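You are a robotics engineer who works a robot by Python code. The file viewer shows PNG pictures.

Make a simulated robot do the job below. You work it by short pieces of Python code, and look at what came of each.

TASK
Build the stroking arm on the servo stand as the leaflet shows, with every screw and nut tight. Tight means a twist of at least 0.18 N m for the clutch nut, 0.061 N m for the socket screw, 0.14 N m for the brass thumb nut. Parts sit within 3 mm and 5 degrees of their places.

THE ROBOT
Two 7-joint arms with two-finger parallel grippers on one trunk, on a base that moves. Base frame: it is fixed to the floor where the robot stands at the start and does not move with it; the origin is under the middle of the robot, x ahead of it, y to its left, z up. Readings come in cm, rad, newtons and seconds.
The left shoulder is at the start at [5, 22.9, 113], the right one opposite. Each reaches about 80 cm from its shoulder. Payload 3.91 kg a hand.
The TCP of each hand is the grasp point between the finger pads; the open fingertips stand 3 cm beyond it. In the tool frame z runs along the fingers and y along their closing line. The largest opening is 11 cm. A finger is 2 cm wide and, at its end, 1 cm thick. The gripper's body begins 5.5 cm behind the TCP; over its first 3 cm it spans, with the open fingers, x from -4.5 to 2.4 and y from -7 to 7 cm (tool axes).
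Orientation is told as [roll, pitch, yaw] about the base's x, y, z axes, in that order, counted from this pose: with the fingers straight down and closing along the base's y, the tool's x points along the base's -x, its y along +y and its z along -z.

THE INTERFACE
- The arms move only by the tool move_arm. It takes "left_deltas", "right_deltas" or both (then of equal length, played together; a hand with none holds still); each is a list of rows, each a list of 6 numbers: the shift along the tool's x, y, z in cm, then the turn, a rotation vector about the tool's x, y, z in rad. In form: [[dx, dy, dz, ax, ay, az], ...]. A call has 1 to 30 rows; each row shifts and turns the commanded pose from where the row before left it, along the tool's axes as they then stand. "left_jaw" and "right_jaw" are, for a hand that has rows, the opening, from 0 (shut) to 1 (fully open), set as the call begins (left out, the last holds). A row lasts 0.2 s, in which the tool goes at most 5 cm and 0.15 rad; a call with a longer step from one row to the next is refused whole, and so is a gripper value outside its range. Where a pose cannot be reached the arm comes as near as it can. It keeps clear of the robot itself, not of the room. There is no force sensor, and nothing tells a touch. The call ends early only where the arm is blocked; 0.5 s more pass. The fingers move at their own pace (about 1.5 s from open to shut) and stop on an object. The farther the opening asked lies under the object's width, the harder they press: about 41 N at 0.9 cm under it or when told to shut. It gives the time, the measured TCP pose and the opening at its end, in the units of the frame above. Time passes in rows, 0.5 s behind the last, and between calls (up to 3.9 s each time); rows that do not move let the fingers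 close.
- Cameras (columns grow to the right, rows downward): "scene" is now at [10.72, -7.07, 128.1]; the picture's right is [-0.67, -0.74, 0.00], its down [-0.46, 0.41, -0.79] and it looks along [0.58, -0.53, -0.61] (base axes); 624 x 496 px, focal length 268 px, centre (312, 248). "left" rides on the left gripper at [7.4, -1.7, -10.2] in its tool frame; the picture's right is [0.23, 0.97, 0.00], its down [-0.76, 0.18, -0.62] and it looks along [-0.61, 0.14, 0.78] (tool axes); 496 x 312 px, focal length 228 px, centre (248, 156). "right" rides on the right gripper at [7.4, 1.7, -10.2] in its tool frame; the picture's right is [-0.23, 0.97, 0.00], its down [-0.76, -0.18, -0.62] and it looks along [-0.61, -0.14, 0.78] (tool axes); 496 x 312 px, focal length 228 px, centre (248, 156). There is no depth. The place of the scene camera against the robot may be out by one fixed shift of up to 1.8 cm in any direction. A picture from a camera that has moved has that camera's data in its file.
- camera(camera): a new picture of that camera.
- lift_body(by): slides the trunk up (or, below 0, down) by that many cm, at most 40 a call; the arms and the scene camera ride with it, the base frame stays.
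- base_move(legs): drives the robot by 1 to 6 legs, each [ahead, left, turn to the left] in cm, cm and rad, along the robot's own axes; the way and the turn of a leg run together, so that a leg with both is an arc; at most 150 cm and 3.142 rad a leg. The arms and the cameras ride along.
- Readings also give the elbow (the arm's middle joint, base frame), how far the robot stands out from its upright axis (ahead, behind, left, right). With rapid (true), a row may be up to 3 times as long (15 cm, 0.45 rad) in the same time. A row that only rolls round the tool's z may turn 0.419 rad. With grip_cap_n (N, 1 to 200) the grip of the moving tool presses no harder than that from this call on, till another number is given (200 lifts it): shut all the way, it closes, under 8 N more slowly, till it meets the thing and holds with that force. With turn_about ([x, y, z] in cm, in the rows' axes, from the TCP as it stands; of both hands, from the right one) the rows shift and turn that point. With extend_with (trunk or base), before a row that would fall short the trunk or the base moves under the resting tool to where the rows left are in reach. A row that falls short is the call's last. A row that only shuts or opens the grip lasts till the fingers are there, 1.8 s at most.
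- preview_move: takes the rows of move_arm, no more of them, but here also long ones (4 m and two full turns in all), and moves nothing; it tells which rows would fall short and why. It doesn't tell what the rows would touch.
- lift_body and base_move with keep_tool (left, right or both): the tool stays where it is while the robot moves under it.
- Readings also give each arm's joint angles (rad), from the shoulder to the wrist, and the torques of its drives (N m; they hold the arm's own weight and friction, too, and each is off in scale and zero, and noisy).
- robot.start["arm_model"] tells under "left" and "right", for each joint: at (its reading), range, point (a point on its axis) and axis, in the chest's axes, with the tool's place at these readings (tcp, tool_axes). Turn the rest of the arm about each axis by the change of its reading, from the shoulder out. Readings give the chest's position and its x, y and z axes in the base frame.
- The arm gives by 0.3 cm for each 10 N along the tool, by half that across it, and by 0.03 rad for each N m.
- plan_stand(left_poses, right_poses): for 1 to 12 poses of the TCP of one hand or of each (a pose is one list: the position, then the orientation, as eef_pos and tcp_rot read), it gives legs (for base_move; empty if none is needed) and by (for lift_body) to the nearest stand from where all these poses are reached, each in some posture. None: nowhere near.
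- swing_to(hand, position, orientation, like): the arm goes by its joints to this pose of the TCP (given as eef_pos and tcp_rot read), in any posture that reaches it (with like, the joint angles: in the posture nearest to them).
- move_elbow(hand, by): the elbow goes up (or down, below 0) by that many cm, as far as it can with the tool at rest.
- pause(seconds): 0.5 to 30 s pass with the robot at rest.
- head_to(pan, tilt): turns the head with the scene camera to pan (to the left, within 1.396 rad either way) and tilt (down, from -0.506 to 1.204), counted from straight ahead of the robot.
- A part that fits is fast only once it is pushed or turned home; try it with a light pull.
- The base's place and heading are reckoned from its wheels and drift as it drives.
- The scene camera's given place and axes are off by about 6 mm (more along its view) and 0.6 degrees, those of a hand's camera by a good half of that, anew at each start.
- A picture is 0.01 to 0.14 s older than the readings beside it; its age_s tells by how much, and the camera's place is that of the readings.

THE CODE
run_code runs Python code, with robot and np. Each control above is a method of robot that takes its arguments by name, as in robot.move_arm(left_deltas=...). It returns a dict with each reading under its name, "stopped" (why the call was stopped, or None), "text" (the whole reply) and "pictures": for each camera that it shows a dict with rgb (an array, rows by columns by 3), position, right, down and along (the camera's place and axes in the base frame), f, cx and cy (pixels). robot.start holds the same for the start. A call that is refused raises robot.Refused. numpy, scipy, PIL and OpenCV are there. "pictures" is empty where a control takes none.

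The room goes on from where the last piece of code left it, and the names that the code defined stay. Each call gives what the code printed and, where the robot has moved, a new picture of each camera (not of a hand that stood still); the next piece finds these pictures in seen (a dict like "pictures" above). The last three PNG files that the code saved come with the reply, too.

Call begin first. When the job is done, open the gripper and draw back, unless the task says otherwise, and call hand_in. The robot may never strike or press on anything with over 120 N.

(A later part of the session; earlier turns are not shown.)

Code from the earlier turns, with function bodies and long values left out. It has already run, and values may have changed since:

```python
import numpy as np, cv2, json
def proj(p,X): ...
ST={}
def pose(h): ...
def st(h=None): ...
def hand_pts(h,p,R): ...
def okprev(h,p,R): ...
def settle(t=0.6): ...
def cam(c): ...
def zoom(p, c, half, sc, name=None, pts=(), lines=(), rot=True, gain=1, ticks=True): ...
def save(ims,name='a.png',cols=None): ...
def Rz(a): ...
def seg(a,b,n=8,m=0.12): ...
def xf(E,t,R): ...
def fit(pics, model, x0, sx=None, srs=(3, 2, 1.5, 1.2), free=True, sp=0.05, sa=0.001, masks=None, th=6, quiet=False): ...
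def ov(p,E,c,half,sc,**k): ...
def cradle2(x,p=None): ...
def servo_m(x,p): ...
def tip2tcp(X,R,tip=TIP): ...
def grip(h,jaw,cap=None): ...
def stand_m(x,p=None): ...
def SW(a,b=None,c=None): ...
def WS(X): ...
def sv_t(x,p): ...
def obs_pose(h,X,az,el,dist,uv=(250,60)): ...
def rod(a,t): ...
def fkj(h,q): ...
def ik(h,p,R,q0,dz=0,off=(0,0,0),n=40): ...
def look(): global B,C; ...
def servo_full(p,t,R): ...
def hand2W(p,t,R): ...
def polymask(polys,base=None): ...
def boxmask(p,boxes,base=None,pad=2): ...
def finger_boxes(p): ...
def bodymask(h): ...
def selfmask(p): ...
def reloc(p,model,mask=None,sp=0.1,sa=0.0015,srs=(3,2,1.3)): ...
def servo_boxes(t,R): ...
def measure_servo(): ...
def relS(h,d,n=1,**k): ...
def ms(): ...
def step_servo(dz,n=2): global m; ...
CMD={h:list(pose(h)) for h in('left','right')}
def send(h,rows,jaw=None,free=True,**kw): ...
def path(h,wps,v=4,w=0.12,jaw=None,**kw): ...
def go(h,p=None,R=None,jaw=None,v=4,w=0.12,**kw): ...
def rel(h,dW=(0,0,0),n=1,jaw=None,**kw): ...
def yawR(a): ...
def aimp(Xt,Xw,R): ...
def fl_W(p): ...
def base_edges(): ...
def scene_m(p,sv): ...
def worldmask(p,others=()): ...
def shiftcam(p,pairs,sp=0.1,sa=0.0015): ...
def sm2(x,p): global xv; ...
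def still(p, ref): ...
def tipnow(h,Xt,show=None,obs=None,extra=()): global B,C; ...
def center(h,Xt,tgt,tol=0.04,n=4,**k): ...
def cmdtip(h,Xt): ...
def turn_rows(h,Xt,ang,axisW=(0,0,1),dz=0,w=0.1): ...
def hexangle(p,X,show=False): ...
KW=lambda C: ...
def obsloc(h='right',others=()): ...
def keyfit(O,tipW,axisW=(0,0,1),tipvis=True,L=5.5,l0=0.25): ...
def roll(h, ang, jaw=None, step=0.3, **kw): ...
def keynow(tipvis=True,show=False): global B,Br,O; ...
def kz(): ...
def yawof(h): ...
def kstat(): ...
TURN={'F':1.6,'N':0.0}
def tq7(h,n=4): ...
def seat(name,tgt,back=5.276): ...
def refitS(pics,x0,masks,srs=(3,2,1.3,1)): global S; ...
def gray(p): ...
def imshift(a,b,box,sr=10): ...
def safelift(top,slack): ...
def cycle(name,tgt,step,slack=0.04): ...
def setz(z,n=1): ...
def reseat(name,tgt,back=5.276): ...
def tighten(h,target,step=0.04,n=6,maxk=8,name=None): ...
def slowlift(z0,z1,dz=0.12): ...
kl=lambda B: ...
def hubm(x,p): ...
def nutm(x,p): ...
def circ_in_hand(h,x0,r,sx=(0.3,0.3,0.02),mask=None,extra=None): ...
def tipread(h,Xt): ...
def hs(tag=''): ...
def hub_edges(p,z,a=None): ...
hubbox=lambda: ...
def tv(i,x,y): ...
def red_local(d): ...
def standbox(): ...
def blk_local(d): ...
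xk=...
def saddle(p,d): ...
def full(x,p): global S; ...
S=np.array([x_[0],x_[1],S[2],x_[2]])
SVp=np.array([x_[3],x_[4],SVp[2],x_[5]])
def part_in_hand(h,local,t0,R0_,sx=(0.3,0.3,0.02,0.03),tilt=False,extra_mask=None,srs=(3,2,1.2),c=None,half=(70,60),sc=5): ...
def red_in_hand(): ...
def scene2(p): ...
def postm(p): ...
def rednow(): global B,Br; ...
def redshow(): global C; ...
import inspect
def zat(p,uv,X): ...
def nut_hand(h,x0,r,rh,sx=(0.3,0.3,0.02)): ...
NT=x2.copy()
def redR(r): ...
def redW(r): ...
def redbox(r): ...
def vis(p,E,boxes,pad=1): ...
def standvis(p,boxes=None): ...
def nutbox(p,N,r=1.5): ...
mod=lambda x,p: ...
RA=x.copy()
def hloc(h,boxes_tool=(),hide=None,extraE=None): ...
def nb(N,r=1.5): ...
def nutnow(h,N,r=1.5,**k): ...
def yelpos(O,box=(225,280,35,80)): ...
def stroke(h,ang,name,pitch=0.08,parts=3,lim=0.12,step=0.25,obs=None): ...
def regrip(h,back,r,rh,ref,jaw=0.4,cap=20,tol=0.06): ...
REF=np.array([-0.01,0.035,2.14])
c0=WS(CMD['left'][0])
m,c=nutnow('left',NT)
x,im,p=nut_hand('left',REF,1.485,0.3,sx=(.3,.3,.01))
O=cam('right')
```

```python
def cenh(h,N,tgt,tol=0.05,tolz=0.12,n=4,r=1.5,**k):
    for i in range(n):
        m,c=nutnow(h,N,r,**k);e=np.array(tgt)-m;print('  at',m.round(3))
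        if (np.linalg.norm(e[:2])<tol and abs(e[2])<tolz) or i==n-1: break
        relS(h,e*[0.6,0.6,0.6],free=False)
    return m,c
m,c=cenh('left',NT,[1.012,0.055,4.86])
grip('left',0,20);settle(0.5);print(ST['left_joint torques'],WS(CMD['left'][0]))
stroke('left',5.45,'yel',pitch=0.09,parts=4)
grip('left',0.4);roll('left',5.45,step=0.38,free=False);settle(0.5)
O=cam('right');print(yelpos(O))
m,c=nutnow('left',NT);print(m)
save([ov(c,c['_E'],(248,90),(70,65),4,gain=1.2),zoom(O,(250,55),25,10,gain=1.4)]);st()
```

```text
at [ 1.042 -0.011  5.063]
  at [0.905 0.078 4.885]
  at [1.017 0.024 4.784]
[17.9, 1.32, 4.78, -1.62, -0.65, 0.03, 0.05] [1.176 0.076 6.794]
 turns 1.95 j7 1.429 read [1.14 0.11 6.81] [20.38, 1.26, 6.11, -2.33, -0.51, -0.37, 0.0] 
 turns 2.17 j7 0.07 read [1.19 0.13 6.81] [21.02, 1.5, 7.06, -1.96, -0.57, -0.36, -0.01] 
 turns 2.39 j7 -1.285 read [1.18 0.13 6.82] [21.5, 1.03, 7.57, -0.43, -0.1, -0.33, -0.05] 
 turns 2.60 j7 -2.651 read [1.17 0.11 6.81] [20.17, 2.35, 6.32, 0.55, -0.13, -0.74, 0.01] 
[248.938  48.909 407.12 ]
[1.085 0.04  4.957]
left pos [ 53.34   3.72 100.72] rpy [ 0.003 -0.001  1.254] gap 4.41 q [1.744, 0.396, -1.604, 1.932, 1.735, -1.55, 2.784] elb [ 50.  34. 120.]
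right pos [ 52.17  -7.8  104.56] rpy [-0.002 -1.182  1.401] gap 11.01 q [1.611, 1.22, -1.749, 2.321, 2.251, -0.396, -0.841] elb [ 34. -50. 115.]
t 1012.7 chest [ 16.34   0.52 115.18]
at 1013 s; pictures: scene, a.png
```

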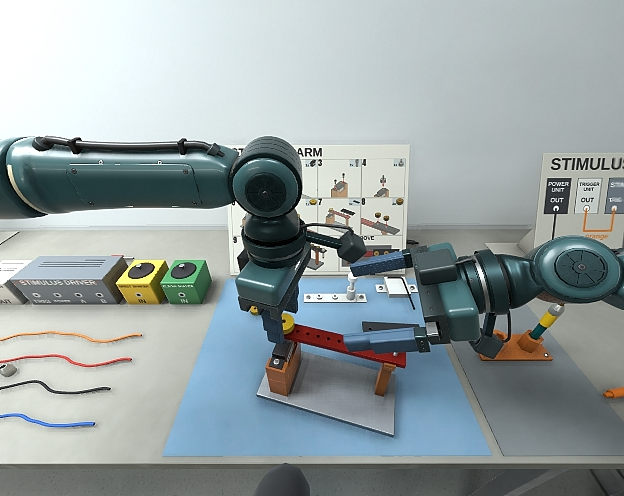

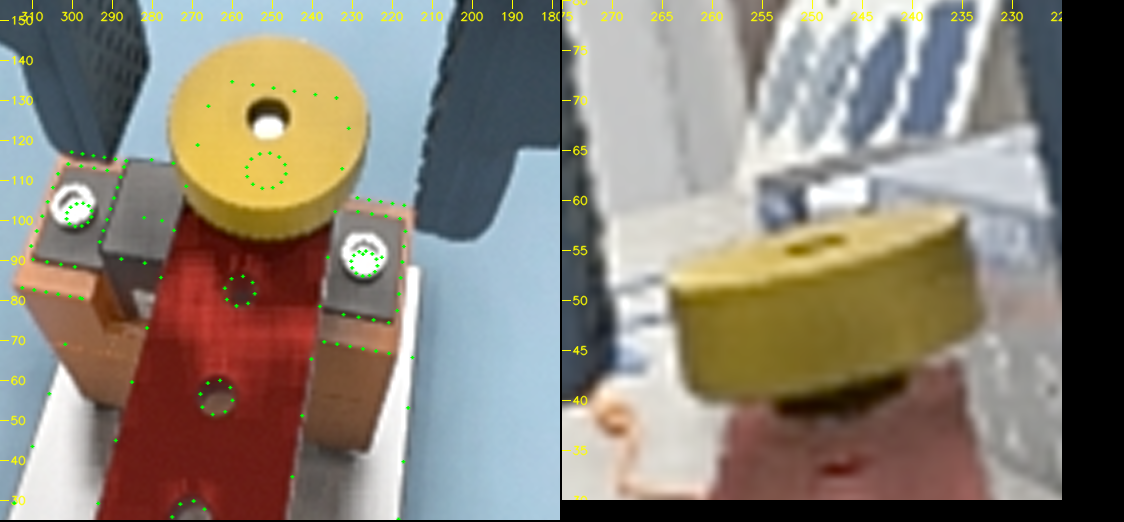

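```python
TURN['x']=0
print(ST['left_joint torques'],WS(CMD['left'][0]))
for k in range(4):
    send('left',[[0,0,0,0,0,5.45/24]]*6,free=False);print(WS(pose('left')[0]).round(2),ST['left_joint torques'],ST['left_joint angles'],nutnow('left',NT)[0].round(2))
for k in range(4):
    send('left',[[0,0,0,0,0,-5.45/24]]*6,free=False);print(WS(pose('left')[0]).round(2),ST['left_joint torques'],ST['left_joint angles'],nutnow('left',NT)[0].round(2))
st()
```

```text
[17.21, 0.91, 4.71, -0.1, 0.15, -0.05, -0.02] [1.176 0.075 6.716]
[1.05 0.03 6.99] [18.09, 1.04, 5.05, 0.11, 0.29, -0.21, 0.01] [1.689, 0.398, -1.55, 1.939, 1.696, -1.595, 1.431] [1.01 0.06 4.89]
[1.15 0.18 7.16] [17.19, 0.5, 4.98, 0.15, 0.11, -0.2, 0.05] [1.639, 0.398, -1.492, 1.939, 1.667, -1.642, 0.073] [1.07 0.06 4.9 ]
[1.13 0.18 7.19] [16.93, 1.51, 4.41, 0.85, 0.06, -0.02, 0.05] [1.607, 0.394, -1.464, 1.936, 1.651, -1.672, -1.29] [1.06 0.06 5.01]
[1.12 0.24 6.97] [17.68, -0.04, 4.8, 0.85, 0.07, -0.12, -0.01] [1.557, 0.391, -1.414, 1.937, 1.618, -1.717, -2.646] [1.06 0.09 4.87]
[1.1  0.04 6.86] [18.11, 1.1, 4.91, 0.72, 0.16, -0.17, 0.01] [1.581, 0.393, -1.457, 1.939, 1.621, -1.679, -1.281] [1.11 0.06 4.9 ]
[1.11 0.05 6.89] [17.0, 0.43, 4.96, 0.5, 0.15, -0.18, 0.03] [1.576, 0.393, -1.452, 1.941, 1.618, -1.681, 0.082] [1.09 0.07 4.88]
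[1.14 0.04 6.9 ] [17.25, 0.47, 4.74, 0.8, 0.17, -0.12, 0.08] [1.574, 0.391, -1.45, 1.937, 1.618, -1.686, 1.445] [1.05 0.08 4.94]
[1.08 0.03 6.82] [17.75, 1.3, 4.82, 0.52, 0.12, -0.02, 0.0] [1.667, 0.396, -1.541, 1.936, 1.682, -1.604, 2.796] [1.   0.03 4.75]
left pos [ 53.21   3.65 100.59] rpy [ 0.008 -0.001  1.256] gap 4.41 q [1.667, 0.396, -1.541, 1.936, 1.682, -1.604, 2.796] elb [ 50.  34. 119.]
right pos [ 52.17  -7.8  104.56] rpy [-0.002 -1.182  1.401] gap 11.01 q [1.597, 1.22, -1.752, 2.318, 2.25, -0.389, -0.857] elb [ 34. -51. 116.]
t 1025.4 chest [ 16.3    0.47 115.68]
at 1025 s; pictures: scene
```

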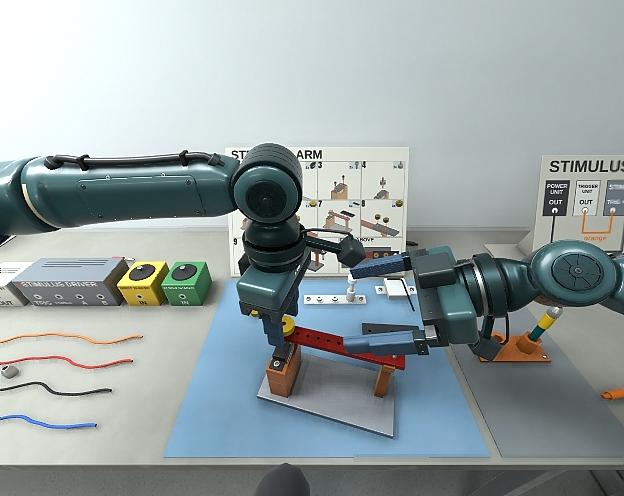

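```python
def cyc(h,N,tgt,name,ang=5.45,cap=14,pre=0.22,parts=6,lim=0.13,jaw=0.4,r=1.5,obs=None,**k):
    m,c=cenh(h,N,tgt,r=r,**k)
    grip(h,0,cap);settle(0.5);g=ST[h+'_finger_gap']
    rel(h,[0,0,-pre],free=False);print(' gap',g,ST[h+'_joint torques'])
    t0=TURN[name];ok=stroke(h,ang,name,pitch=0.08,parts=parts,lim=lim)
    if not ok: return False
    rel(h,[0,0,pre*0.7],free=False);grip(h,jaw);roll(h,TURN[name]-t0,step=0.38,free=False);settle(0.5)
    if obs: print(' obs',obs().round(2))
    return True
yo=lambda:yelpos(cam('right'))
ok=cyc('left',NT,[1.012,0.055,4.78],'yel',obs=yo)
if ok: ok=cyc('left',NT,[1.012,0.055,4.71],'yel',obs=yo)
O=cam('right');m,c=nutnow('left',NT);print(m)
save([ov(c,c['_E'],(248,90),(70,65),4,gain=1.2),zoom(O,(250,50),25,10,gain=1.4)]);st()
```

```text
at [0.998 0.037 4.749]
 gap 2.9 [14.62, 0.79, 3.49, 0.58, -0.07, 0.16, 0.03]
 turns 2.75 j7 1.897 read [1.06 0.02 6.81] [14.79, 0.29, 3.73, 0.47, 0.1, 0.07, -0.04] 
 turns 2.89 j7 0.988 read [ 1.03 -0.01  6.82] [15.1, 0.47, 4.06, 0.56, 0.15, -0.11, 0.0] 
 turns 3.04 j7 0.079 read [ 1.03 -0.01  6.8 ] [15.75, 0.42, 3.93, 0.67, -0.01, -0.12, -0.07] 
 turns 3.18 j7 -0.831 read [ 1.03 -0.    6.79] [15.7, 0.29, 4.25, 1.11, -0.05, 0.02, -0.04] 
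 turns 3.33 j7 -1.738 read [ 1.03 -0.    6.77] [14.62, 0.53, 3.41, 1.42, 0.09, -0.1, -0.02] 
 turns 3.47 j7 -2.646 read [1.25 0.1  6.8 ] [15.45, 0.26, 4.3, 0.84, 0.01, -0.06, -0.05] 
 obs [248.63  47.91 403.84]
  at [1.034 0.027 4.716]
 gap 2.89 [15.86, 0.8, 3.35, 1.29, 0.23, -0.15, 0.05]
 turns 3.61 j7 1.895 read [ 1.06 -0.01  6.7 ] [16.02, 0.43, 4.12, 0.93, 0.04, 0.02, 0.04] 
 turns 3.76 j7 0.99 read [1.06 0.   6.67] [15.43, 0.85, 4.1, 1.31, 0.12, -0.13, -0.03] 
 turns 3.90 j7 0.082 read [1.06 0.   6.65] [15.72, 1.13, 3.95, 1.62, 0.17, 0.01, -0.1] 
 turns 4.05 j7 -0.824 read [1.03 0.07 6.77] [16.66, 0.83, 4.57, 1.75, 0.06, -0.18, -0.1] 
 turns 4.19 j7 -1.73 read [1.02 0.06 6.76] [16.62, 0.46, 4.45, 2.33, 0.67, -0.21, -0.16] 
[1.066 0.028 4.635]
left pos [ 53.15   3.69 100.53] rpy [0.    0.003 2.999] gap 2.85 q [1.506, 0.384, -1.379, 1.944, 1.574, -1.749, -1.73] elb [ 51.  33. 114.]
right pos [ 52.19  -7.79 104.55] rpy [-0.002 -1.182  1.4  ] gap 11.01 q [1.609, 1.218, -1.765, 2.318, 2.258, -0.386, -0.862] elb [ 34. -51. 116.]
t 1049.1 chest [ 16.36   0.41 115.6 ]
at 1049 s; pictures: scene, left, a.png
```

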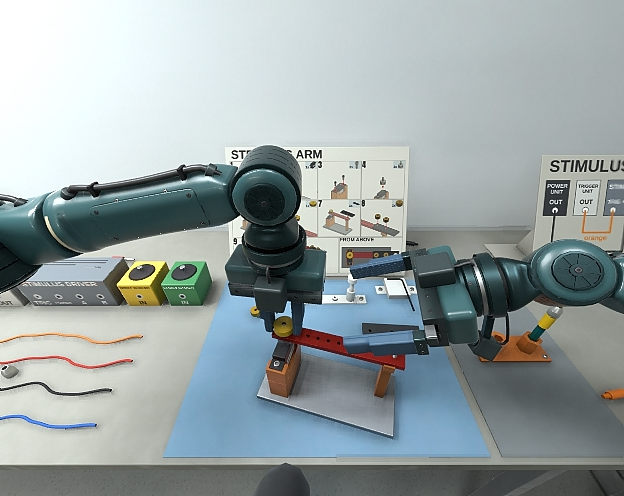

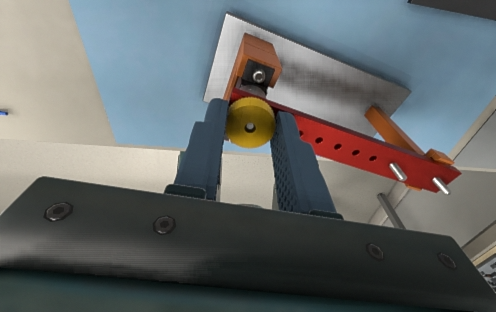

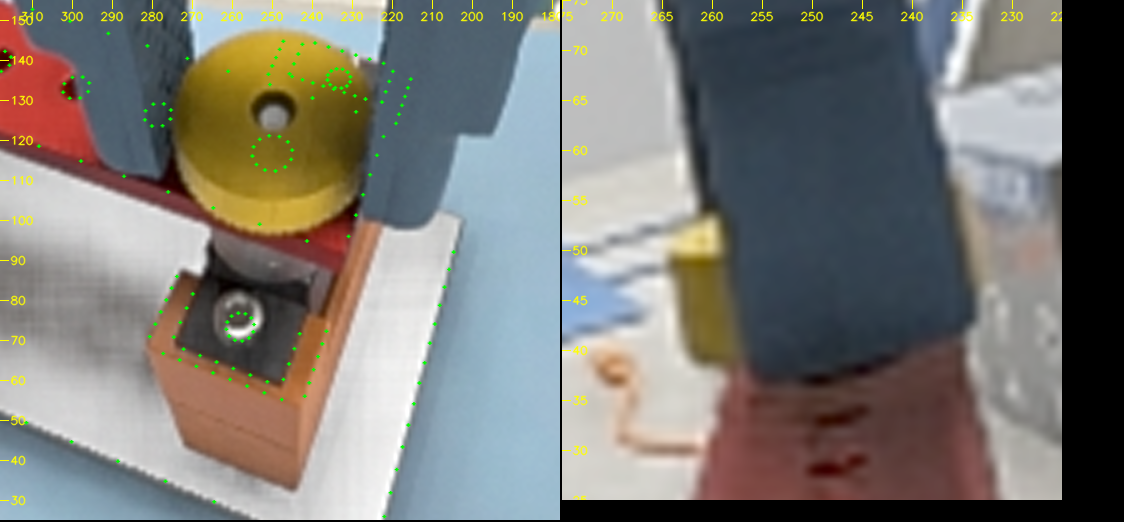

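```python
rel('left',[0,0,0.15],free=False);grip('left',0.4);roll('left',4.3,step=0.38,free=False);settle(0.5)
print(yo())
m,c=cenh('left',NT,[1.012,0.05,4.66])
print('open baseline',tq7('left',6))
grip('left',0,30);settle(0.5);rel('left',[0,0,-0.25],free=False);print(ST['left_finger_gap'],ST['left_joint torques'])
Oref=cam('right')
tighten('left',0.2,step=0.05,n=6,maxk=5,name='yel')
O=cam('right');m,c=nutnow('left',NT);print(m)
save([ov(c,c['_E'],(248,90),(70,65),4,gain=1.2),zoom(Oref,(250,40),35,7,gain=1.4),zoom(O,(250,40),35,7,gain=1.4)]);st()
```

```text
[248.981  47.134 404.68 ]
  at [1.033 0.039 4.731]
open baseline 0.03833333333333334
2.87 [13.5, 0.8, 3.1, 1.26, -0.02, 0.31, -0.01]
j7 2.278 [-0.16, -0.15, -0.18, -0.21, -0.15, -0.18] -0.172
j7 1.976 [-0.22, -0.24, -0.18, -0.2, -0.24, -0.21] -0.215
[1.047 0.089 4.636]
left pos [ 53.28   3.77 100.59] rpy [-0.002 -0.001  0.426] gap 2.81 q [1.447, 0.372, -1.312, 1.943, 1.538, -1.808, 1.976] elb [ 51.  33. 113.]
right pos [ 52.15  -7.79 104.57] rpy [-0.005 -1.182  1.402] gap 11.01 q [1.609, 1.218, -1.765, 2.318, 2.258, -0.386, -0.862] elb [ 34. -51. 116.]
t 1065.1 chest [ 16.28   0.42 115.77]
at 1065 s; pictures: scene, left, a.png
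```

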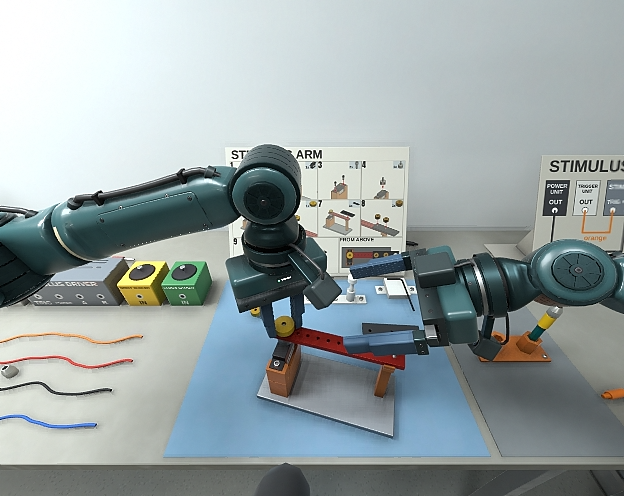

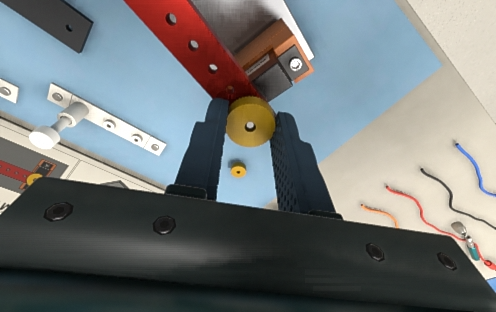

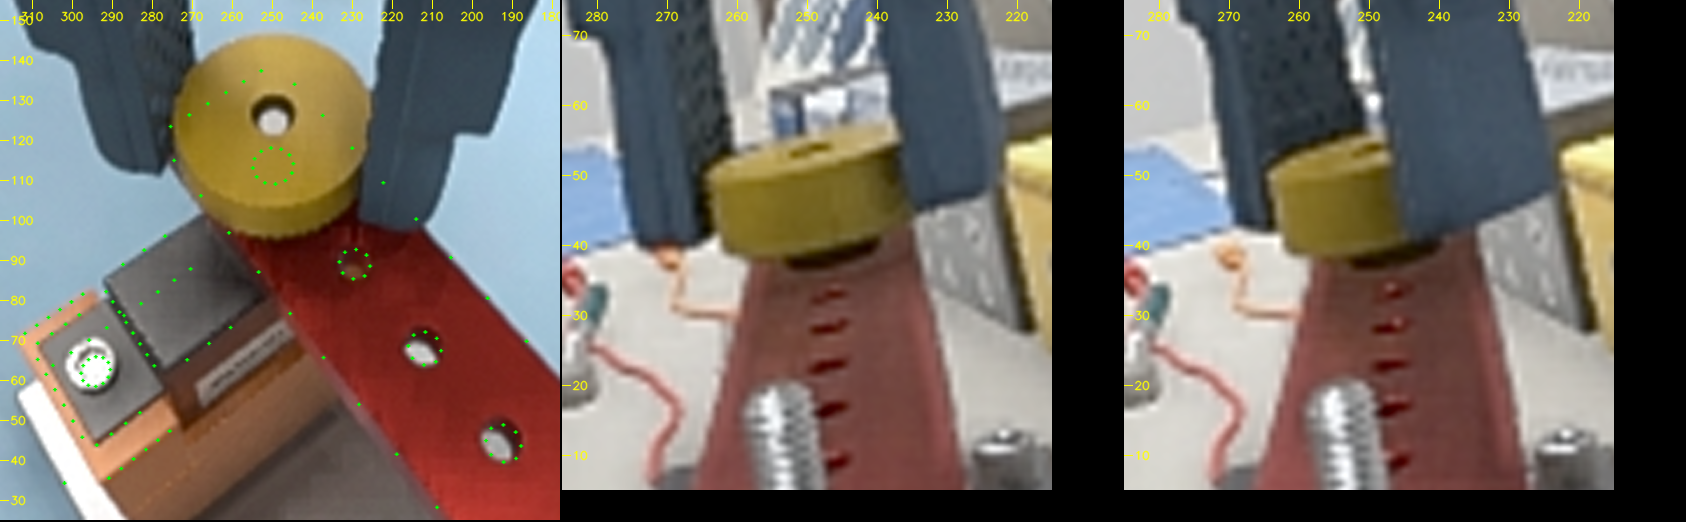

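```python
tighten('left',0.28,step=0.04,n=6,maxk=4,name='yel')
O=cam('right');m,c=nutnow('left',NT);print(m)
save([ov(c,c['_E'],(248,90),(70,65),4,gain=1.2),zoom(Oref,(250,40),35,7,gain=1.4),zoom(O,(250,40),35,7,gain=1.4)]);st()
```

```text
j7 1.742 [-0.17, -0.25, -0.22, -0.24, -0.24, -0.28] -0.233
j7 1.503 [-0.26, -0.27, -0.25, -0.32, -0.24, -0.25] -0.265
j7 1.262 [-0.29, -0.3, -0.3, -0.28, -0.27, -0.28] -0.287
[0.995 0.058 4.713]
left pos [ 53.28   3.76 100.57] rpy [ 0.002 -0.002 -0.29 ] gap 2.83 q [1.447, 0.372, -1.314, 1.943, 1.536, -1.806, 1.262] elb [ 51.  33. 113.]
right pos [ 52.14  -7.8  104.58] rpy [-0.006 -1.18   1.404] gap 11.01 q [1.609, 1.218, -1.765, 2.318, 2.258, -0.386, -0.862] elb [ 34. -51. 116.]
t 1073.4 chest [ 16.28   0.42 115.78]
at 1073 s; pictures: scene, left, a.png
```

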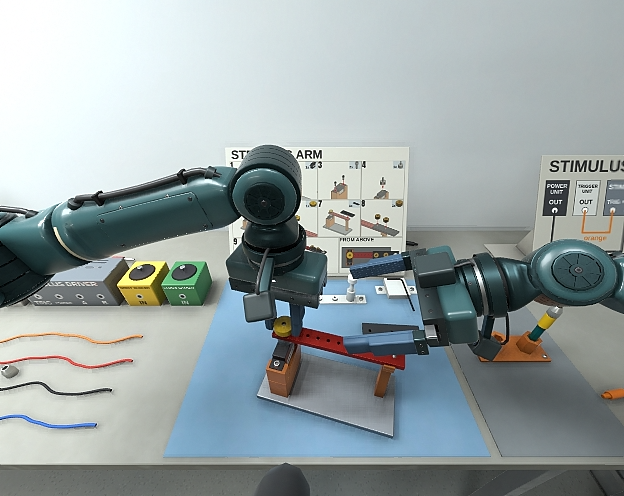

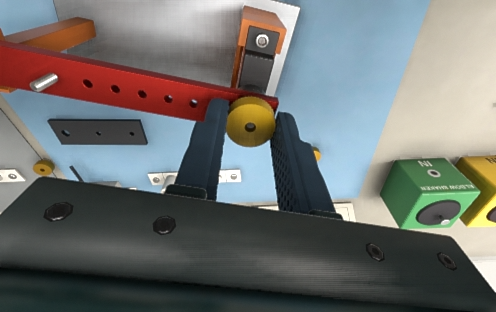

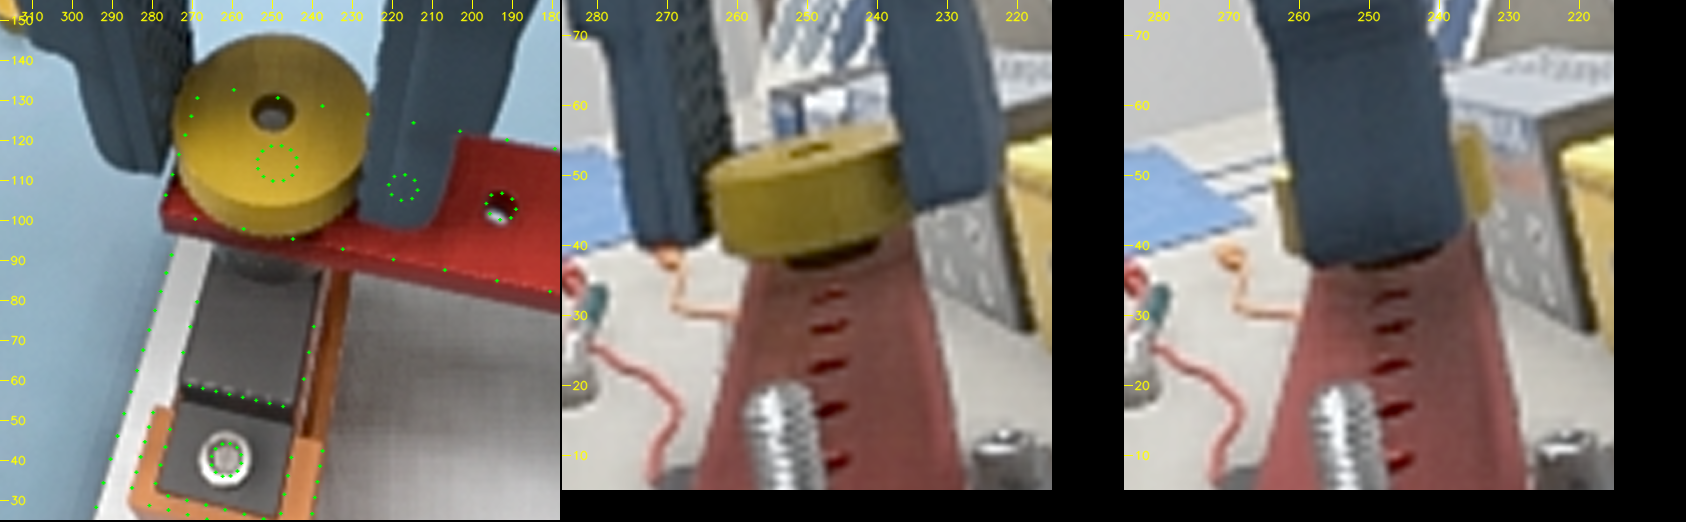

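```python
rel('left',[0,0,0.15],free=False);print(grip('left',0.45));settle(0.5)
rel('left',[0,0,7],3)
STm=SW(0.95,-13.4,4.2)
for az,el,dist in [(-1.2,0.3,22),(-1.0,0.3,22),(-0.8,0.3,22),(-0.6,0.3,22),(-0.4,0.3,22),(-0.8,0.45,22),(-0.8,0.2,24)]:
    p,R=obs_pose('left',STm,az,el,dist,(250,60))
    hp=WS(hand_pts('left',p,R))
    print(az,el,p.round(1),'cam',hp[-1].round(1),'tips',hp[[0,2]].round(1).tolist(),okprev('left',p,R)[1][:150])
st()
```

```text
4.95
-1.2 0.3 [ 46.9  -0.2 105.2] cam [-12.9   4.4   7.8] tips [[3.0, -3.3, 8.9], [-8.9, -10.8, 8.9]] every row is in reach
-1.0 0.3 [ 45.1  -0.9 105.2] cam [-16.1   1.3   7.8] tips [[0.9, -3.1, 8.9], [-9.2, -12.8, 8.9]] left hand would fall short: row 1 (row 1: joint 4 at its end (1 is at the shoulder); short by 2.3 cm and 0.279 rad; the last pose is in reach with the
-0.8 0.3 [ 43.6  -2.  105.2] cam [-18.7  -2.4   7.8] tips [[-1.1, -3.3, 8.9], [-9.1, -14.8, 8.9]] left hand would fall short: row 1 (row 1: joint 4 at its end (1 is at the shoulder); short by 3.2 cm and 0.314 rad; the last pose is in reach with the
-0.6 0.3 [ 42.2  -3.3 105.2] cam [-20.5  -6.5   7.8] tips [[-3.1, -3.9, 8.9], [-8.6, -16.8, 8.9]] left hand would fall short: row 1 (row 1: joint 4 at its end (1 is at the shoulder); short by 3.4 cm and 0.279 rad; no clear posture reaches the last 
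-0.4 0.3 [ 41.2  -4.9 105.2] cam [-21.4 -10.9   7.8] tips [[-4.9, -4.9, 8.9], [-7.8, -18.6, 8.9]] left hand would fall short: row 1 (row 1: the arm would meet the robot's body; short by 4.8 cm and 0.332 rad; no clear posture reaches the last pose f
-0.8 0.45 [ 44.3  -2.8 106.5] cam [-18.   -2.8  11.2] tips [[-0.4, -3.8, 10.0], [-8.5, -15.2, 10.0]] left hand would fall short: row 1 (row 1: joint 4 at its end (1 is at the shoulder); short by 1.1 cm and 0.105 rad; the last pose is in reach with the
-0.8 0.2 [ 41.7  -0.1 104.6] cam [-20.6  -1.3   6. ] tips [[-3.2, -2.1, 8.6], [-11.2, -13.6, 8.6]] left hand would fall short: row 1 (row 1: joint 4 at its end (1 is at the shoulder); short by 5.1 cm and 0.489 rad; the last pose is in reach with the
left pos [ 53.23   3.88 107.45] rpy [-0.002  0.004 -0.304] gap 4.95 q [1.731, 0.377, -1.367, 1.876, 1.801, -1.773, 1.232] elb [ 51.  33. 120.]
right pos [ 52.19  -7.8  104.53] rpy [-0.001 -1.181  1.4  ] gap 11.01 q [1.621, 1.222, -1.749, 2.321, 2.253, -0.4, -0.833] elb [ 34. -51. 115.]
t 1076.1 chest [ 16.34   0.46 114.88]
at 1076 s; pictures: scene, left
```

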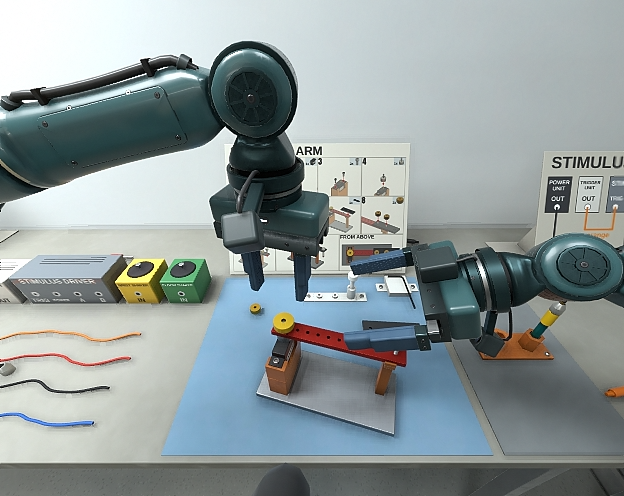

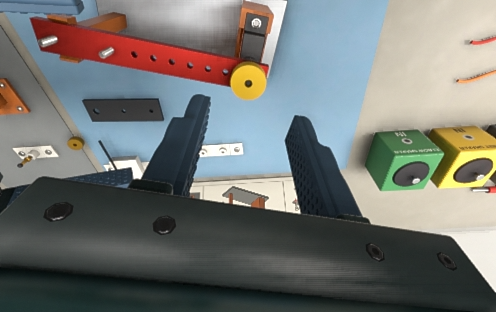

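```python
rel('right',[0,-3,5],3)
go('right',SW(0.95,-13.8,13.5),yawR(1.3),jaw=0.5,v=3);settle(0.5)
Q1=cam('right')
p,R=obs_pose('left',STm,-1.2,0.28,25,(250,60));print(okprev('left',p,R))
path('left',[(pose('left')[0]+[-3,4,1],yawR(-0.9)),(p+[0,0,2],R),(p,R)],jaw=1,v=3);settle(0.5)
B=cam('left')
save([zoom(Q1,(248,100),(120,100),3,gain=1.2),zoom(B,proj(B,STm).round(),(50,40),7,gain=1.3)]);st()
```

```text
(False, 'left hand would fall short: row 1 (row 1: joint 4 at its end (1 is at the shoulder); short by 1.7 cm and 0.279 rad; the last pose is in reach with the trunk moved by -10.0 cm; with extend_with the robot looks for a place from which the rows are in reach)')
aim reset left [0.88 0.91 2.62] [-0.037  0.174 -0.063] 
left pos [ 46.68   3.53 108.4 ] rpy [-0.045 -0.843 -1.173] gap 10.99 q [1.471, 0.862, -1.133, 2.508, 1.464, -1.068, 0.52] elb [ 43.  46. 113.]
right pos [ 49.52  -9.6  107.36] rpy [0.004 0.001 1.296] gap 5.46 q [2.217, 0.618, -1.824, 2.115, 2.094, -1.435, 0.098] elb [ 43. -39. 129.]
t 1083.8 chest [ 16.28   0.55 113.83]
at 1084 s; pictures: scene, right, left, a.png
```

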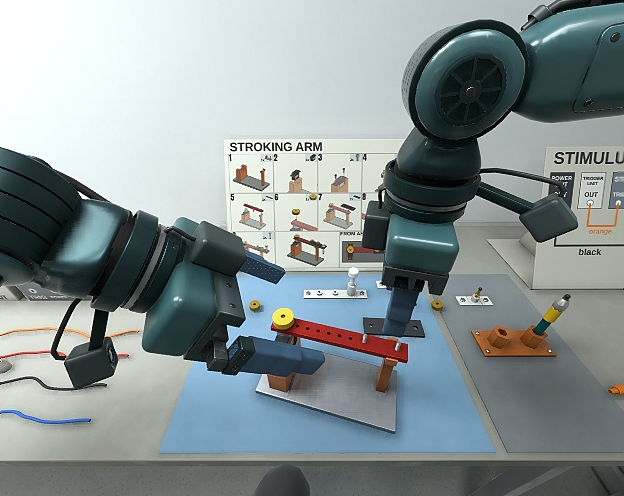

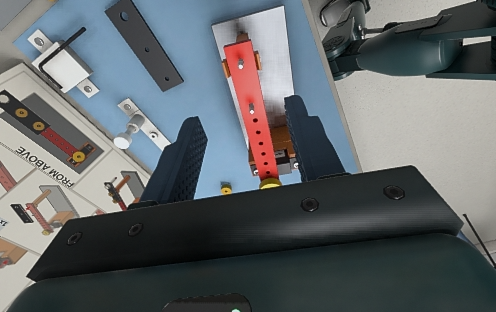

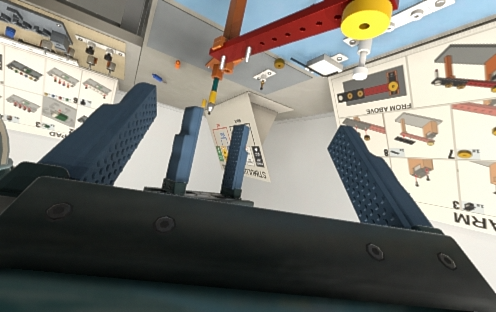

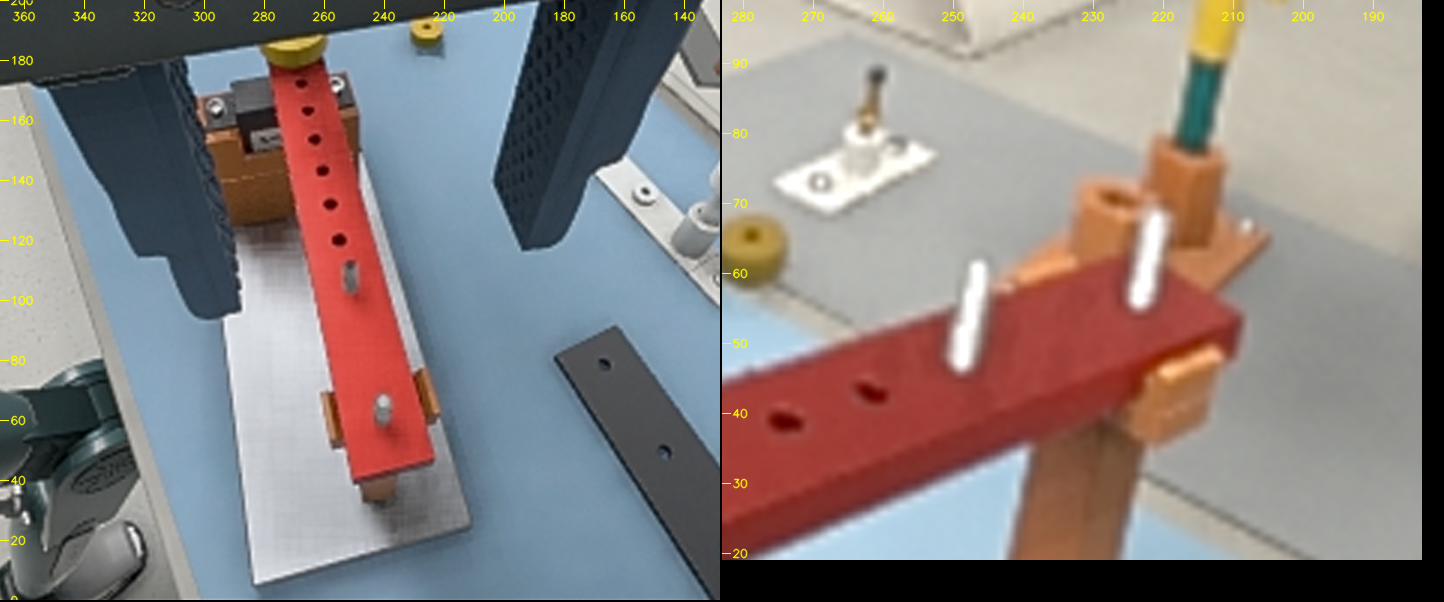

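```python
go('right',SW(0.95,-13.6,9.5),yawR(1.3),v=2);settle(0.5)
Q2=cam('right');B=cam('left')
ybox=(SW(1.02,0.02,0),Rz(S[3]),(-1.5,-1.5,3.3),(1.5,1.5,4.65))
def stud_e(X,p,h=1.5,r=0.2,top=True):
    X=np.array(X);d=X-p['position'];n=np.array([-d[1],d[0],0]);n/=np.linalg.norm(n)
    E=[seg(X+s*r*n+[0,0,0.25],X+s*r*n+[0,0,h-0.15],6,0.02) for s in(1,-1)]
    return np.vstack(E)
pics=[Q1,Q2,B]
for p in pics: p['_v']=standvis(p)
masks=[boxmask(p,[ybox],selfmask(p)) for p in pics]
mod=lambda x,p:np.vstack([scene_m(p,SVp)[p['_v']],redW(x)])
x,cs=fit(pics,mod,RA,sx=[.1,.1,.1,.05],masks=masks,sp=0.1,srs=(3,2,1.3,1))
for p,c in zip(pics,cs): print((c['position']-p['position']).round(3))
RA2=x.copy()
RL=lambda l,w=0,z=0,r=None:SW(*(RA if r is None else r)[:3])+redR(RA if r is None else r)@np.array([l,w,z])
pts=[RL(l,0,z,RA2) for l in(11.3,15.5) for z in(0,1.5)]
save([ov(c,mod(x,c),proj(c,RL(13.4,0,0.5)).round(),(32,45) if c['cam']=='right' else (32,25),8,gain=1.2,pts=pts) for c in cs])
```

```text
fit [ 0.997  0.092  3.337 -0.006] sd [0.016 0.016 0.028 0.001] n 370 med 0.18
[-0.082  0.034 -0.009]
[-0.076  0.068  0.019]
[-0.056  0.073 -0.001]
at 1085 s; pictures: scene, right, a.png
```

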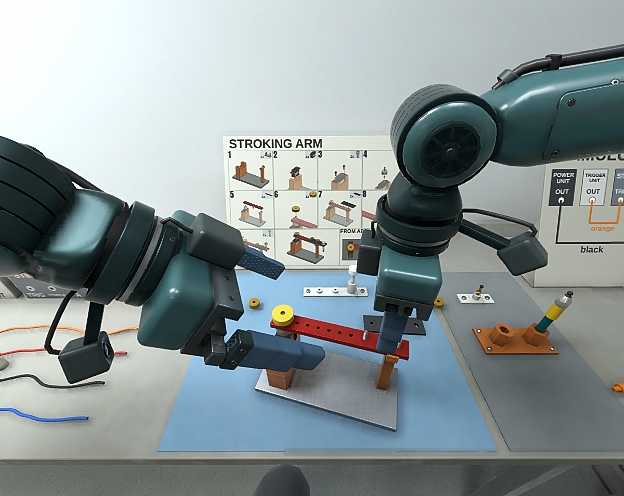

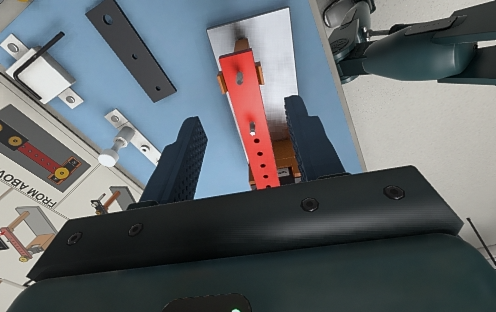

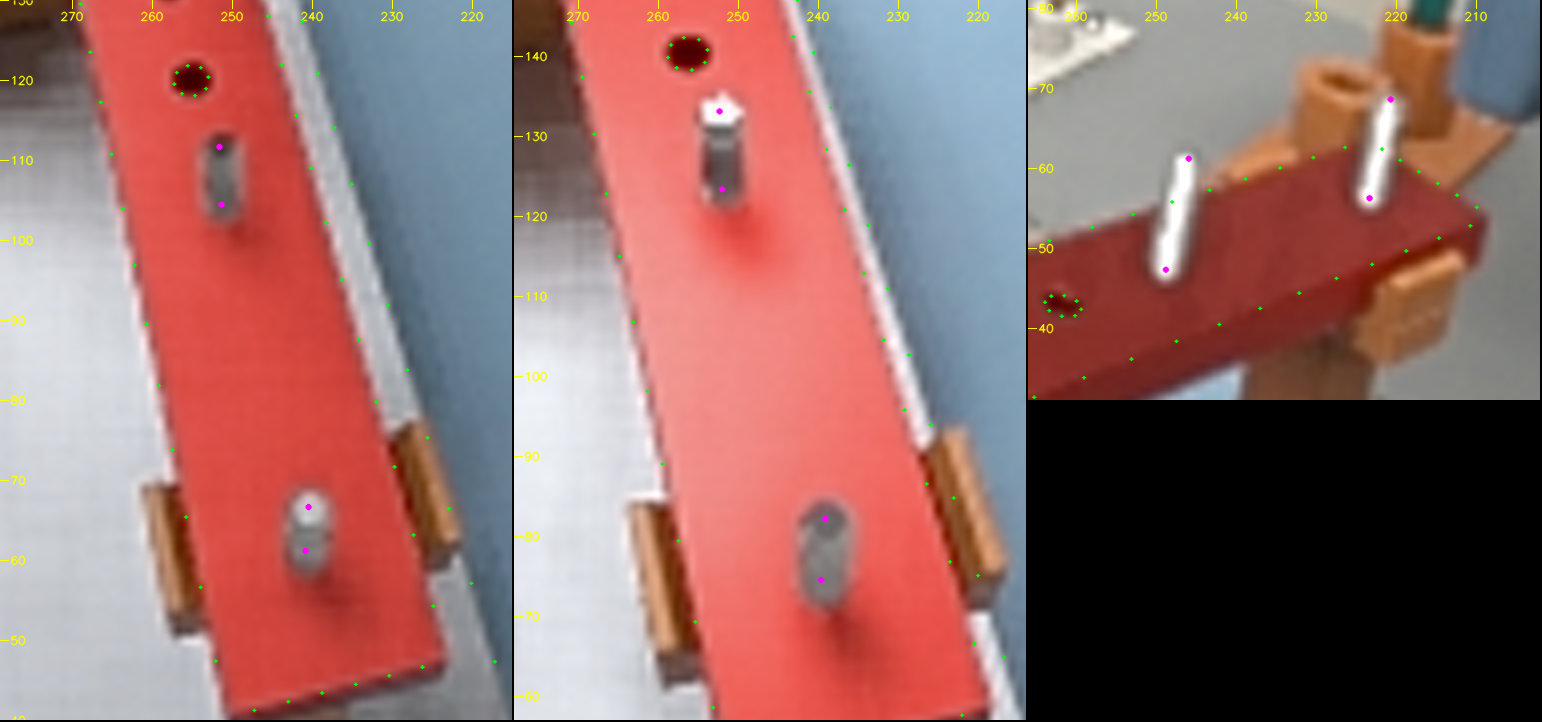

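```python
RA=RA2.copy()
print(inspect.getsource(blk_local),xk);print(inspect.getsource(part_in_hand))
blkW=lambda x,p=None:xf(blk_local(xk[4:]),x[:3],Rz(x[3]))
KL=lambda x,l,w=0,z=0:np.array(x[:3])+Rz(x[3])@np.array([l,w,z])
G=KL(xk,2.3)
rel('right',[0,0,2],1)
path('right',[([G[0],G[1],105],yawR(xk[3]+np.pi)),([G[0],G[1],96],None)],v=3,jaw=0.52);settle(0.5)
K1=cam('right')
x,_=fit([K1],blkW,xk[:4],sx=[1,1,0.05,0.1],free=False,masks=[selfmask(K1)])
XK=x.copy()
save([ov(K1,blkW(x),proj(K1,KL(x,4)).round(),(55,65),5.5,gain=1.6)]);st()
```

```text
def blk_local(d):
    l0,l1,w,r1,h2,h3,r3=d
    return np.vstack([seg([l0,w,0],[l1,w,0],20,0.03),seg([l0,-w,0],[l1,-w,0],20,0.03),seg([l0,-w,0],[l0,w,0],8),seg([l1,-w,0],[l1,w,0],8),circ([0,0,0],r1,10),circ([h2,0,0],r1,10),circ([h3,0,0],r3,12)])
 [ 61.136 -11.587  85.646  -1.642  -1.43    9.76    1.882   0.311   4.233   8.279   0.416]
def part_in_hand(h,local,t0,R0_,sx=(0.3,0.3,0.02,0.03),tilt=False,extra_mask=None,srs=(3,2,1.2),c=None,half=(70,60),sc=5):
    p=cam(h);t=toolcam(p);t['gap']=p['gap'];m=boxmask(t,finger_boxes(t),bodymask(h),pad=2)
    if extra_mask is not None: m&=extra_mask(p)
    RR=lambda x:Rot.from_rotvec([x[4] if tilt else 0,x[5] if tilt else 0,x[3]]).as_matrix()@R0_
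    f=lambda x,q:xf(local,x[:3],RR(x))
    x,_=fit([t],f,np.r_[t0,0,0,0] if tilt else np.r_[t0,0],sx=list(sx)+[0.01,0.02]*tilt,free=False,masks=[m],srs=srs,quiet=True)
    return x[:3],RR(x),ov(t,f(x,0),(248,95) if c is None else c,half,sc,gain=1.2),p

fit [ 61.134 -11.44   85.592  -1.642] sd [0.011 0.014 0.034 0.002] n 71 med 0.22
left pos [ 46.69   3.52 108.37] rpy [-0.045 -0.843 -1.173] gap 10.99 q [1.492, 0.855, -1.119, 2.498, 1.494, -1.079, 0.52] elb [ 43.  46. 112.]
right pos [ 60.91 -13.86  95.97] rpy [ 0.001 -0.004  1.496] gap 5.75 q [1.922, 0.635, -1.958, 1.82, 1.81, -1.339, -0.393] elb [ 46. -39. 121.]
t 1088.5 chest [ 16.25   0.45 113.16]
at 1088 s; pictures: scene, right, a.png
```

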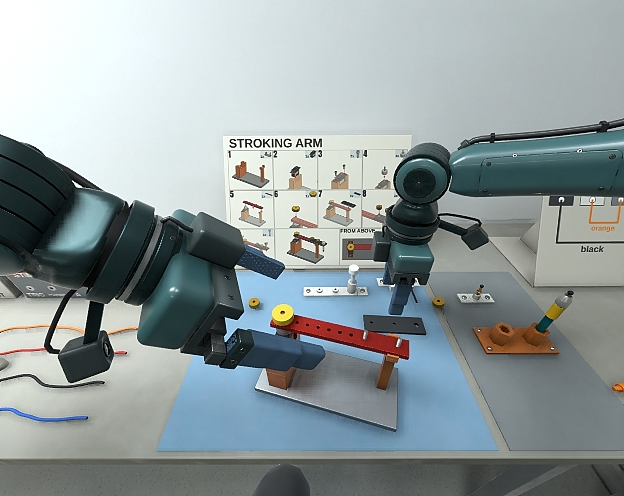

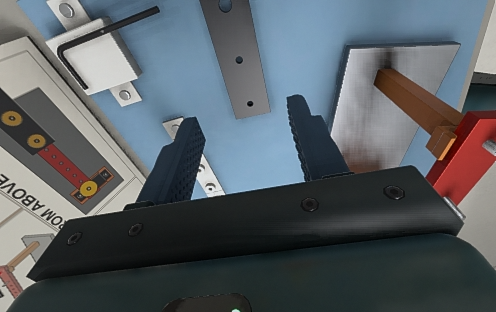

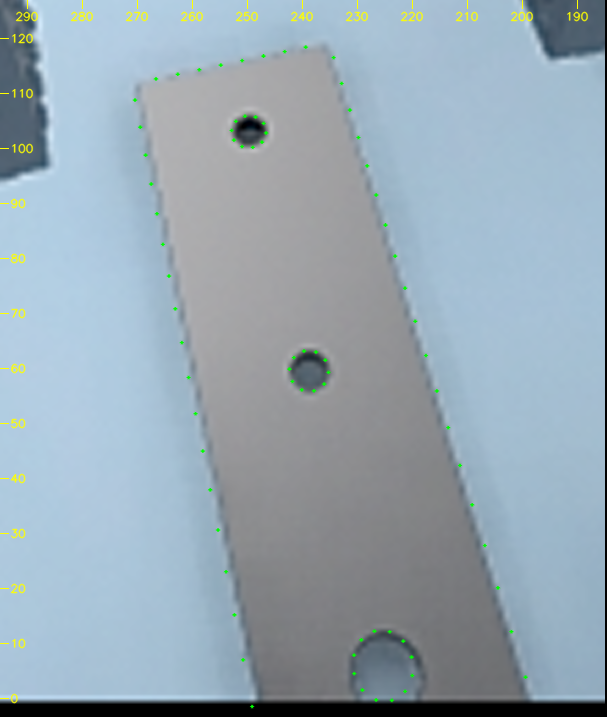

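```python
G=KL(XK,2.3)
go('right',[G[0],G[1],90],yawR(XK[3]+np.pi),v=2);settle(0.5)
K2=cam('right')
m2=lambda x,p:xf(blk_local(x[4:]),x[:3],Rz(x[3]))
x0=np.r_[XK,xk[4:]];x0[-1]=0.47;x0[8]=4.2
x,cs=fit([K1,K2],m2,x0,sx=[1,1,0.3,0.1,.1,.1,.1,.05,.01,.1,.05],free=True,sp=0.06,masks=[selfmask(K1),selfmask(K2)])
xk2=x.copy()
save([ov(c,m2(x,0),proj(c,KL(x,4)).round(),(60,80),4.5,gain=1.6) for c in cs]);st()
```

```text
fit [ 61.108 -11.569  85.728  -1.644  -1.44    9.76    1.817   0.296   4.201   8.317   0.512] sd [0.045 0.054 0.087 0.001 0.023 0.1   0.009 0.006 0.01  0.031 0.009] n 142 med 0.13
left pos [ 46.69   3.52 108.37] rpy [-0.045 -0.843 -1.173] gap 10.99 q [1.489, 0.857, -1.121, 2.499, 1.489, -1.077, 0.52] elb [ 43.  45. 113.]
right pos [ 61.03 -13.75  89.93] rpy [ 0.001 -0.002  1.496] gap 5.75 q [1.812, 0.606, -2.019, 1.805, 1.703, -1.227, -0.365] elb [ 47. -39. 119.]
t 1090.0 chest [ 16.37   0.48 113.19]
at 1090 s; pictures: scene, right, a.png
```

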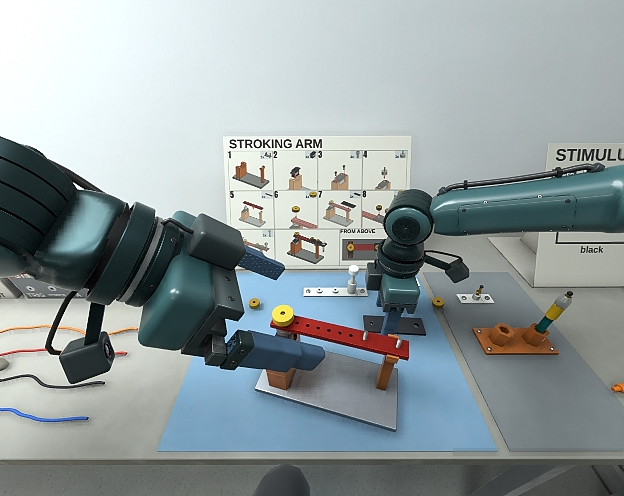

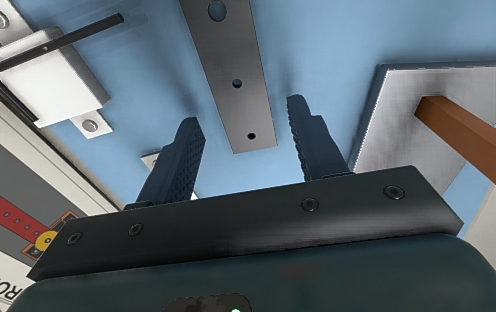

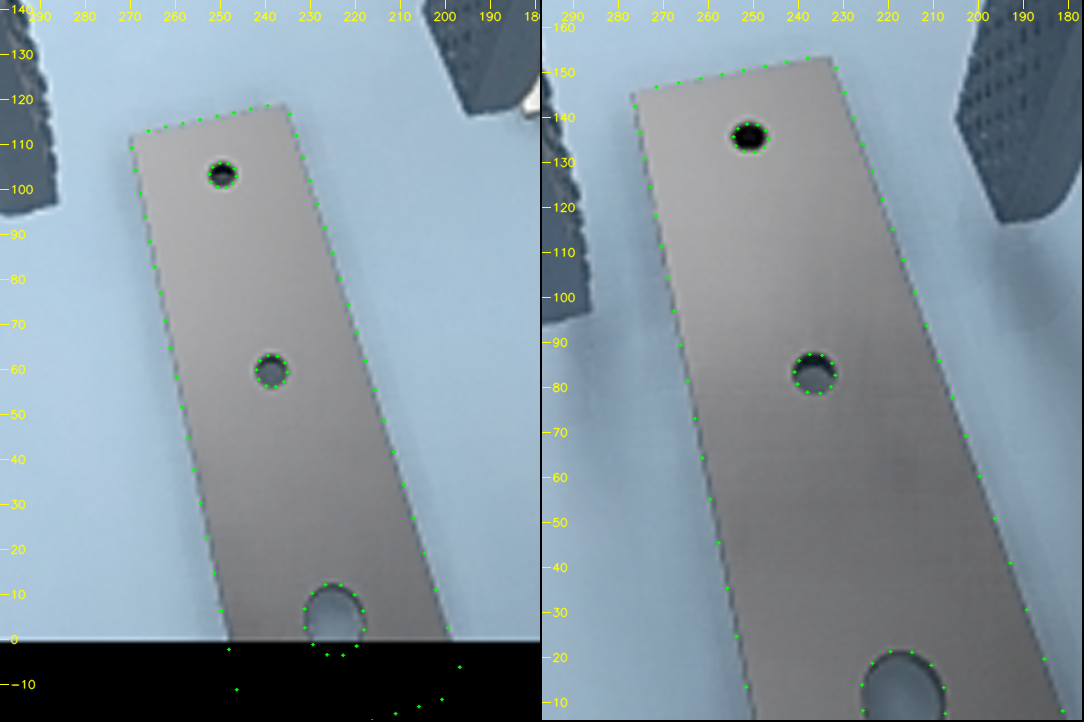

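```python
G=KL(xk2,2.3)
go('right',[G[0],G[1],88.7],yawR(xk2[3]+np.pi),v=1,jaw=0.44);settle(0.5)
t0=np.array(ST['right_joint torques']);print(t0,pose('right')[0])
for i in range(7):
    rel('right',[0,0,-0.1],free=False);t=np.array(ST['right_joint torques'])
    print(CMD['right'][0].round(2),pose('right')[0].round(2),t)
    if abs(t[0]-t0[0])>1.6: break
```

```text
[13.3  -0.67  5.95 -0.85 -0.04 -0.04 -0.04] [ 60.94  -13.769  88.68 ]
[ 60.94 -13.85  88.59] [ 60.94 -13.91  88.5 ] [12.58  0.1   5.86 -0.67 -0.1   0.06 -0.08]
[ 60.94 -13.85  88.49] [ 60.93 -13.92  88.49] [12.82  0.09  5.87 -0.83 -0.03 -0.06 -0.03]
[ 60.94 -13.85  88.39] [ 61.05 -13.78  88.32] [12.81 -0.73  5.73 -0.9  -0.09  0.02  0.  ]
[ 60.94 -13.85  88.29] [ 61.04 -13.78  88.32] [13.29 -0.65  5.89 -0.67 -0.04 -0.03 -0.03]
[ 60.94 -13.85  88.19] [ 61.12 -13.8   88.23] [12.6  -0.91  5.86 -1.   -0.09  0.04 -0.01]
[ 60.94 -13.85  88.09] [ 61.06 -13.8   88.22] [12.09 -0.35  5.04 -0.1   0.08 -0.01  0.03]
[ 60.94 -13.85  87.99] [ 60.89 -13.81  88.19] [10.53 -1.06  4.83 -0.99 -0.05  0.12 -0.07]
at 1094 s; pictures: scene, right
```

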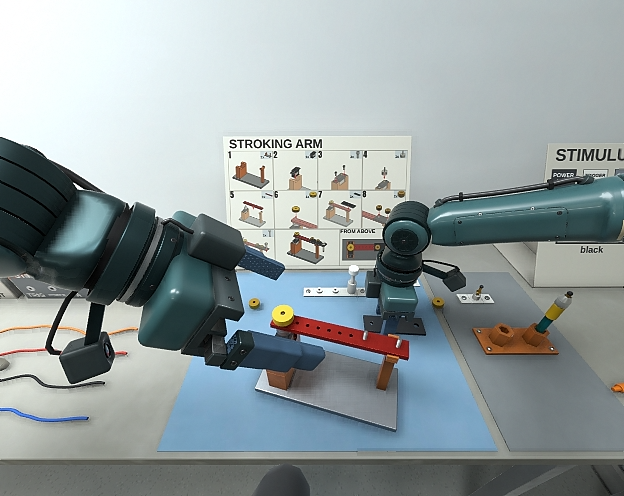

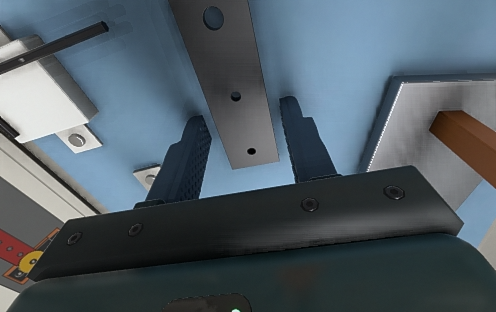

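```python
rel('right',[0,0,0.25],free=False);print(pose('right')[0],ST['right_joint torques'])
print(grip('right',0,200));settle(0.5);print(ST['right_finger_gap'])
BLK=blk_local(xk2[4:])
pp,RR=pose('right');t0_=RR.T@(xk2[:3]-pp);R0_=RR.T@Rz(xk2[3]);print(t0_)
tk,Rk,im,_=part_in_hand('right',BLK,t0_,R0_,sx=(.3,.3,.1,.03),half=(70,90),sc=4,c=(240,90));print(tk,Rk.round(3))
rel('right',[0,0,2],2);rel('right',[0,0,14],5);settle(0.5)
tk2,Rk2,im2,_=part_in_hand('right',BLK,tk,Rk,sx=(.3,.3,.1,.03),tilt=True,half=(70,90),sc=4,c=(240,90));print(tk2,Rk2.round(3))
save([im,im2]);st()
```

```text
[ 60.89  -13.814  88.19 ] [13.06, 0.11, 6.0, -0.31, 0.13, -0.19, -0.01]
3.43
3.43
[-2.263 -0.053  2.467]
[-2.311 -0.014  2.404] [[ 1.     0.    -0.002]
 [ 0.    -1.    -0.001]
 [-0.002  0.001 -1.   ]]
[-2.333 -0.011  2.448] [[ 1.    -0.002  0.003]
 [-0.002 -1.    -0.005]
 [ 0.003  0.005 -1.   ]]
left pos [ 46.59   3.41 108.3 ] rpy [-0.045 -0.843 -1.173] gap 10.99 q [1.489, 0.857, -1.121, 2.499, 1.489, -1.077, 0.52] elb [ 43.  46. 112.]
right pos [ 60.92 -13.97 104.24] rpy [-0.001 -0.002  1.496] gap 3.43 q [2.059, 0.635, -1.883, 1.77, 1.951, -1.489, -0.438] elb [ 45. -39. 125.]
t 1098.6 chest [ 16.29   0.51 113.25]
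at 1099 s; pictures: scene, right, a.png
```

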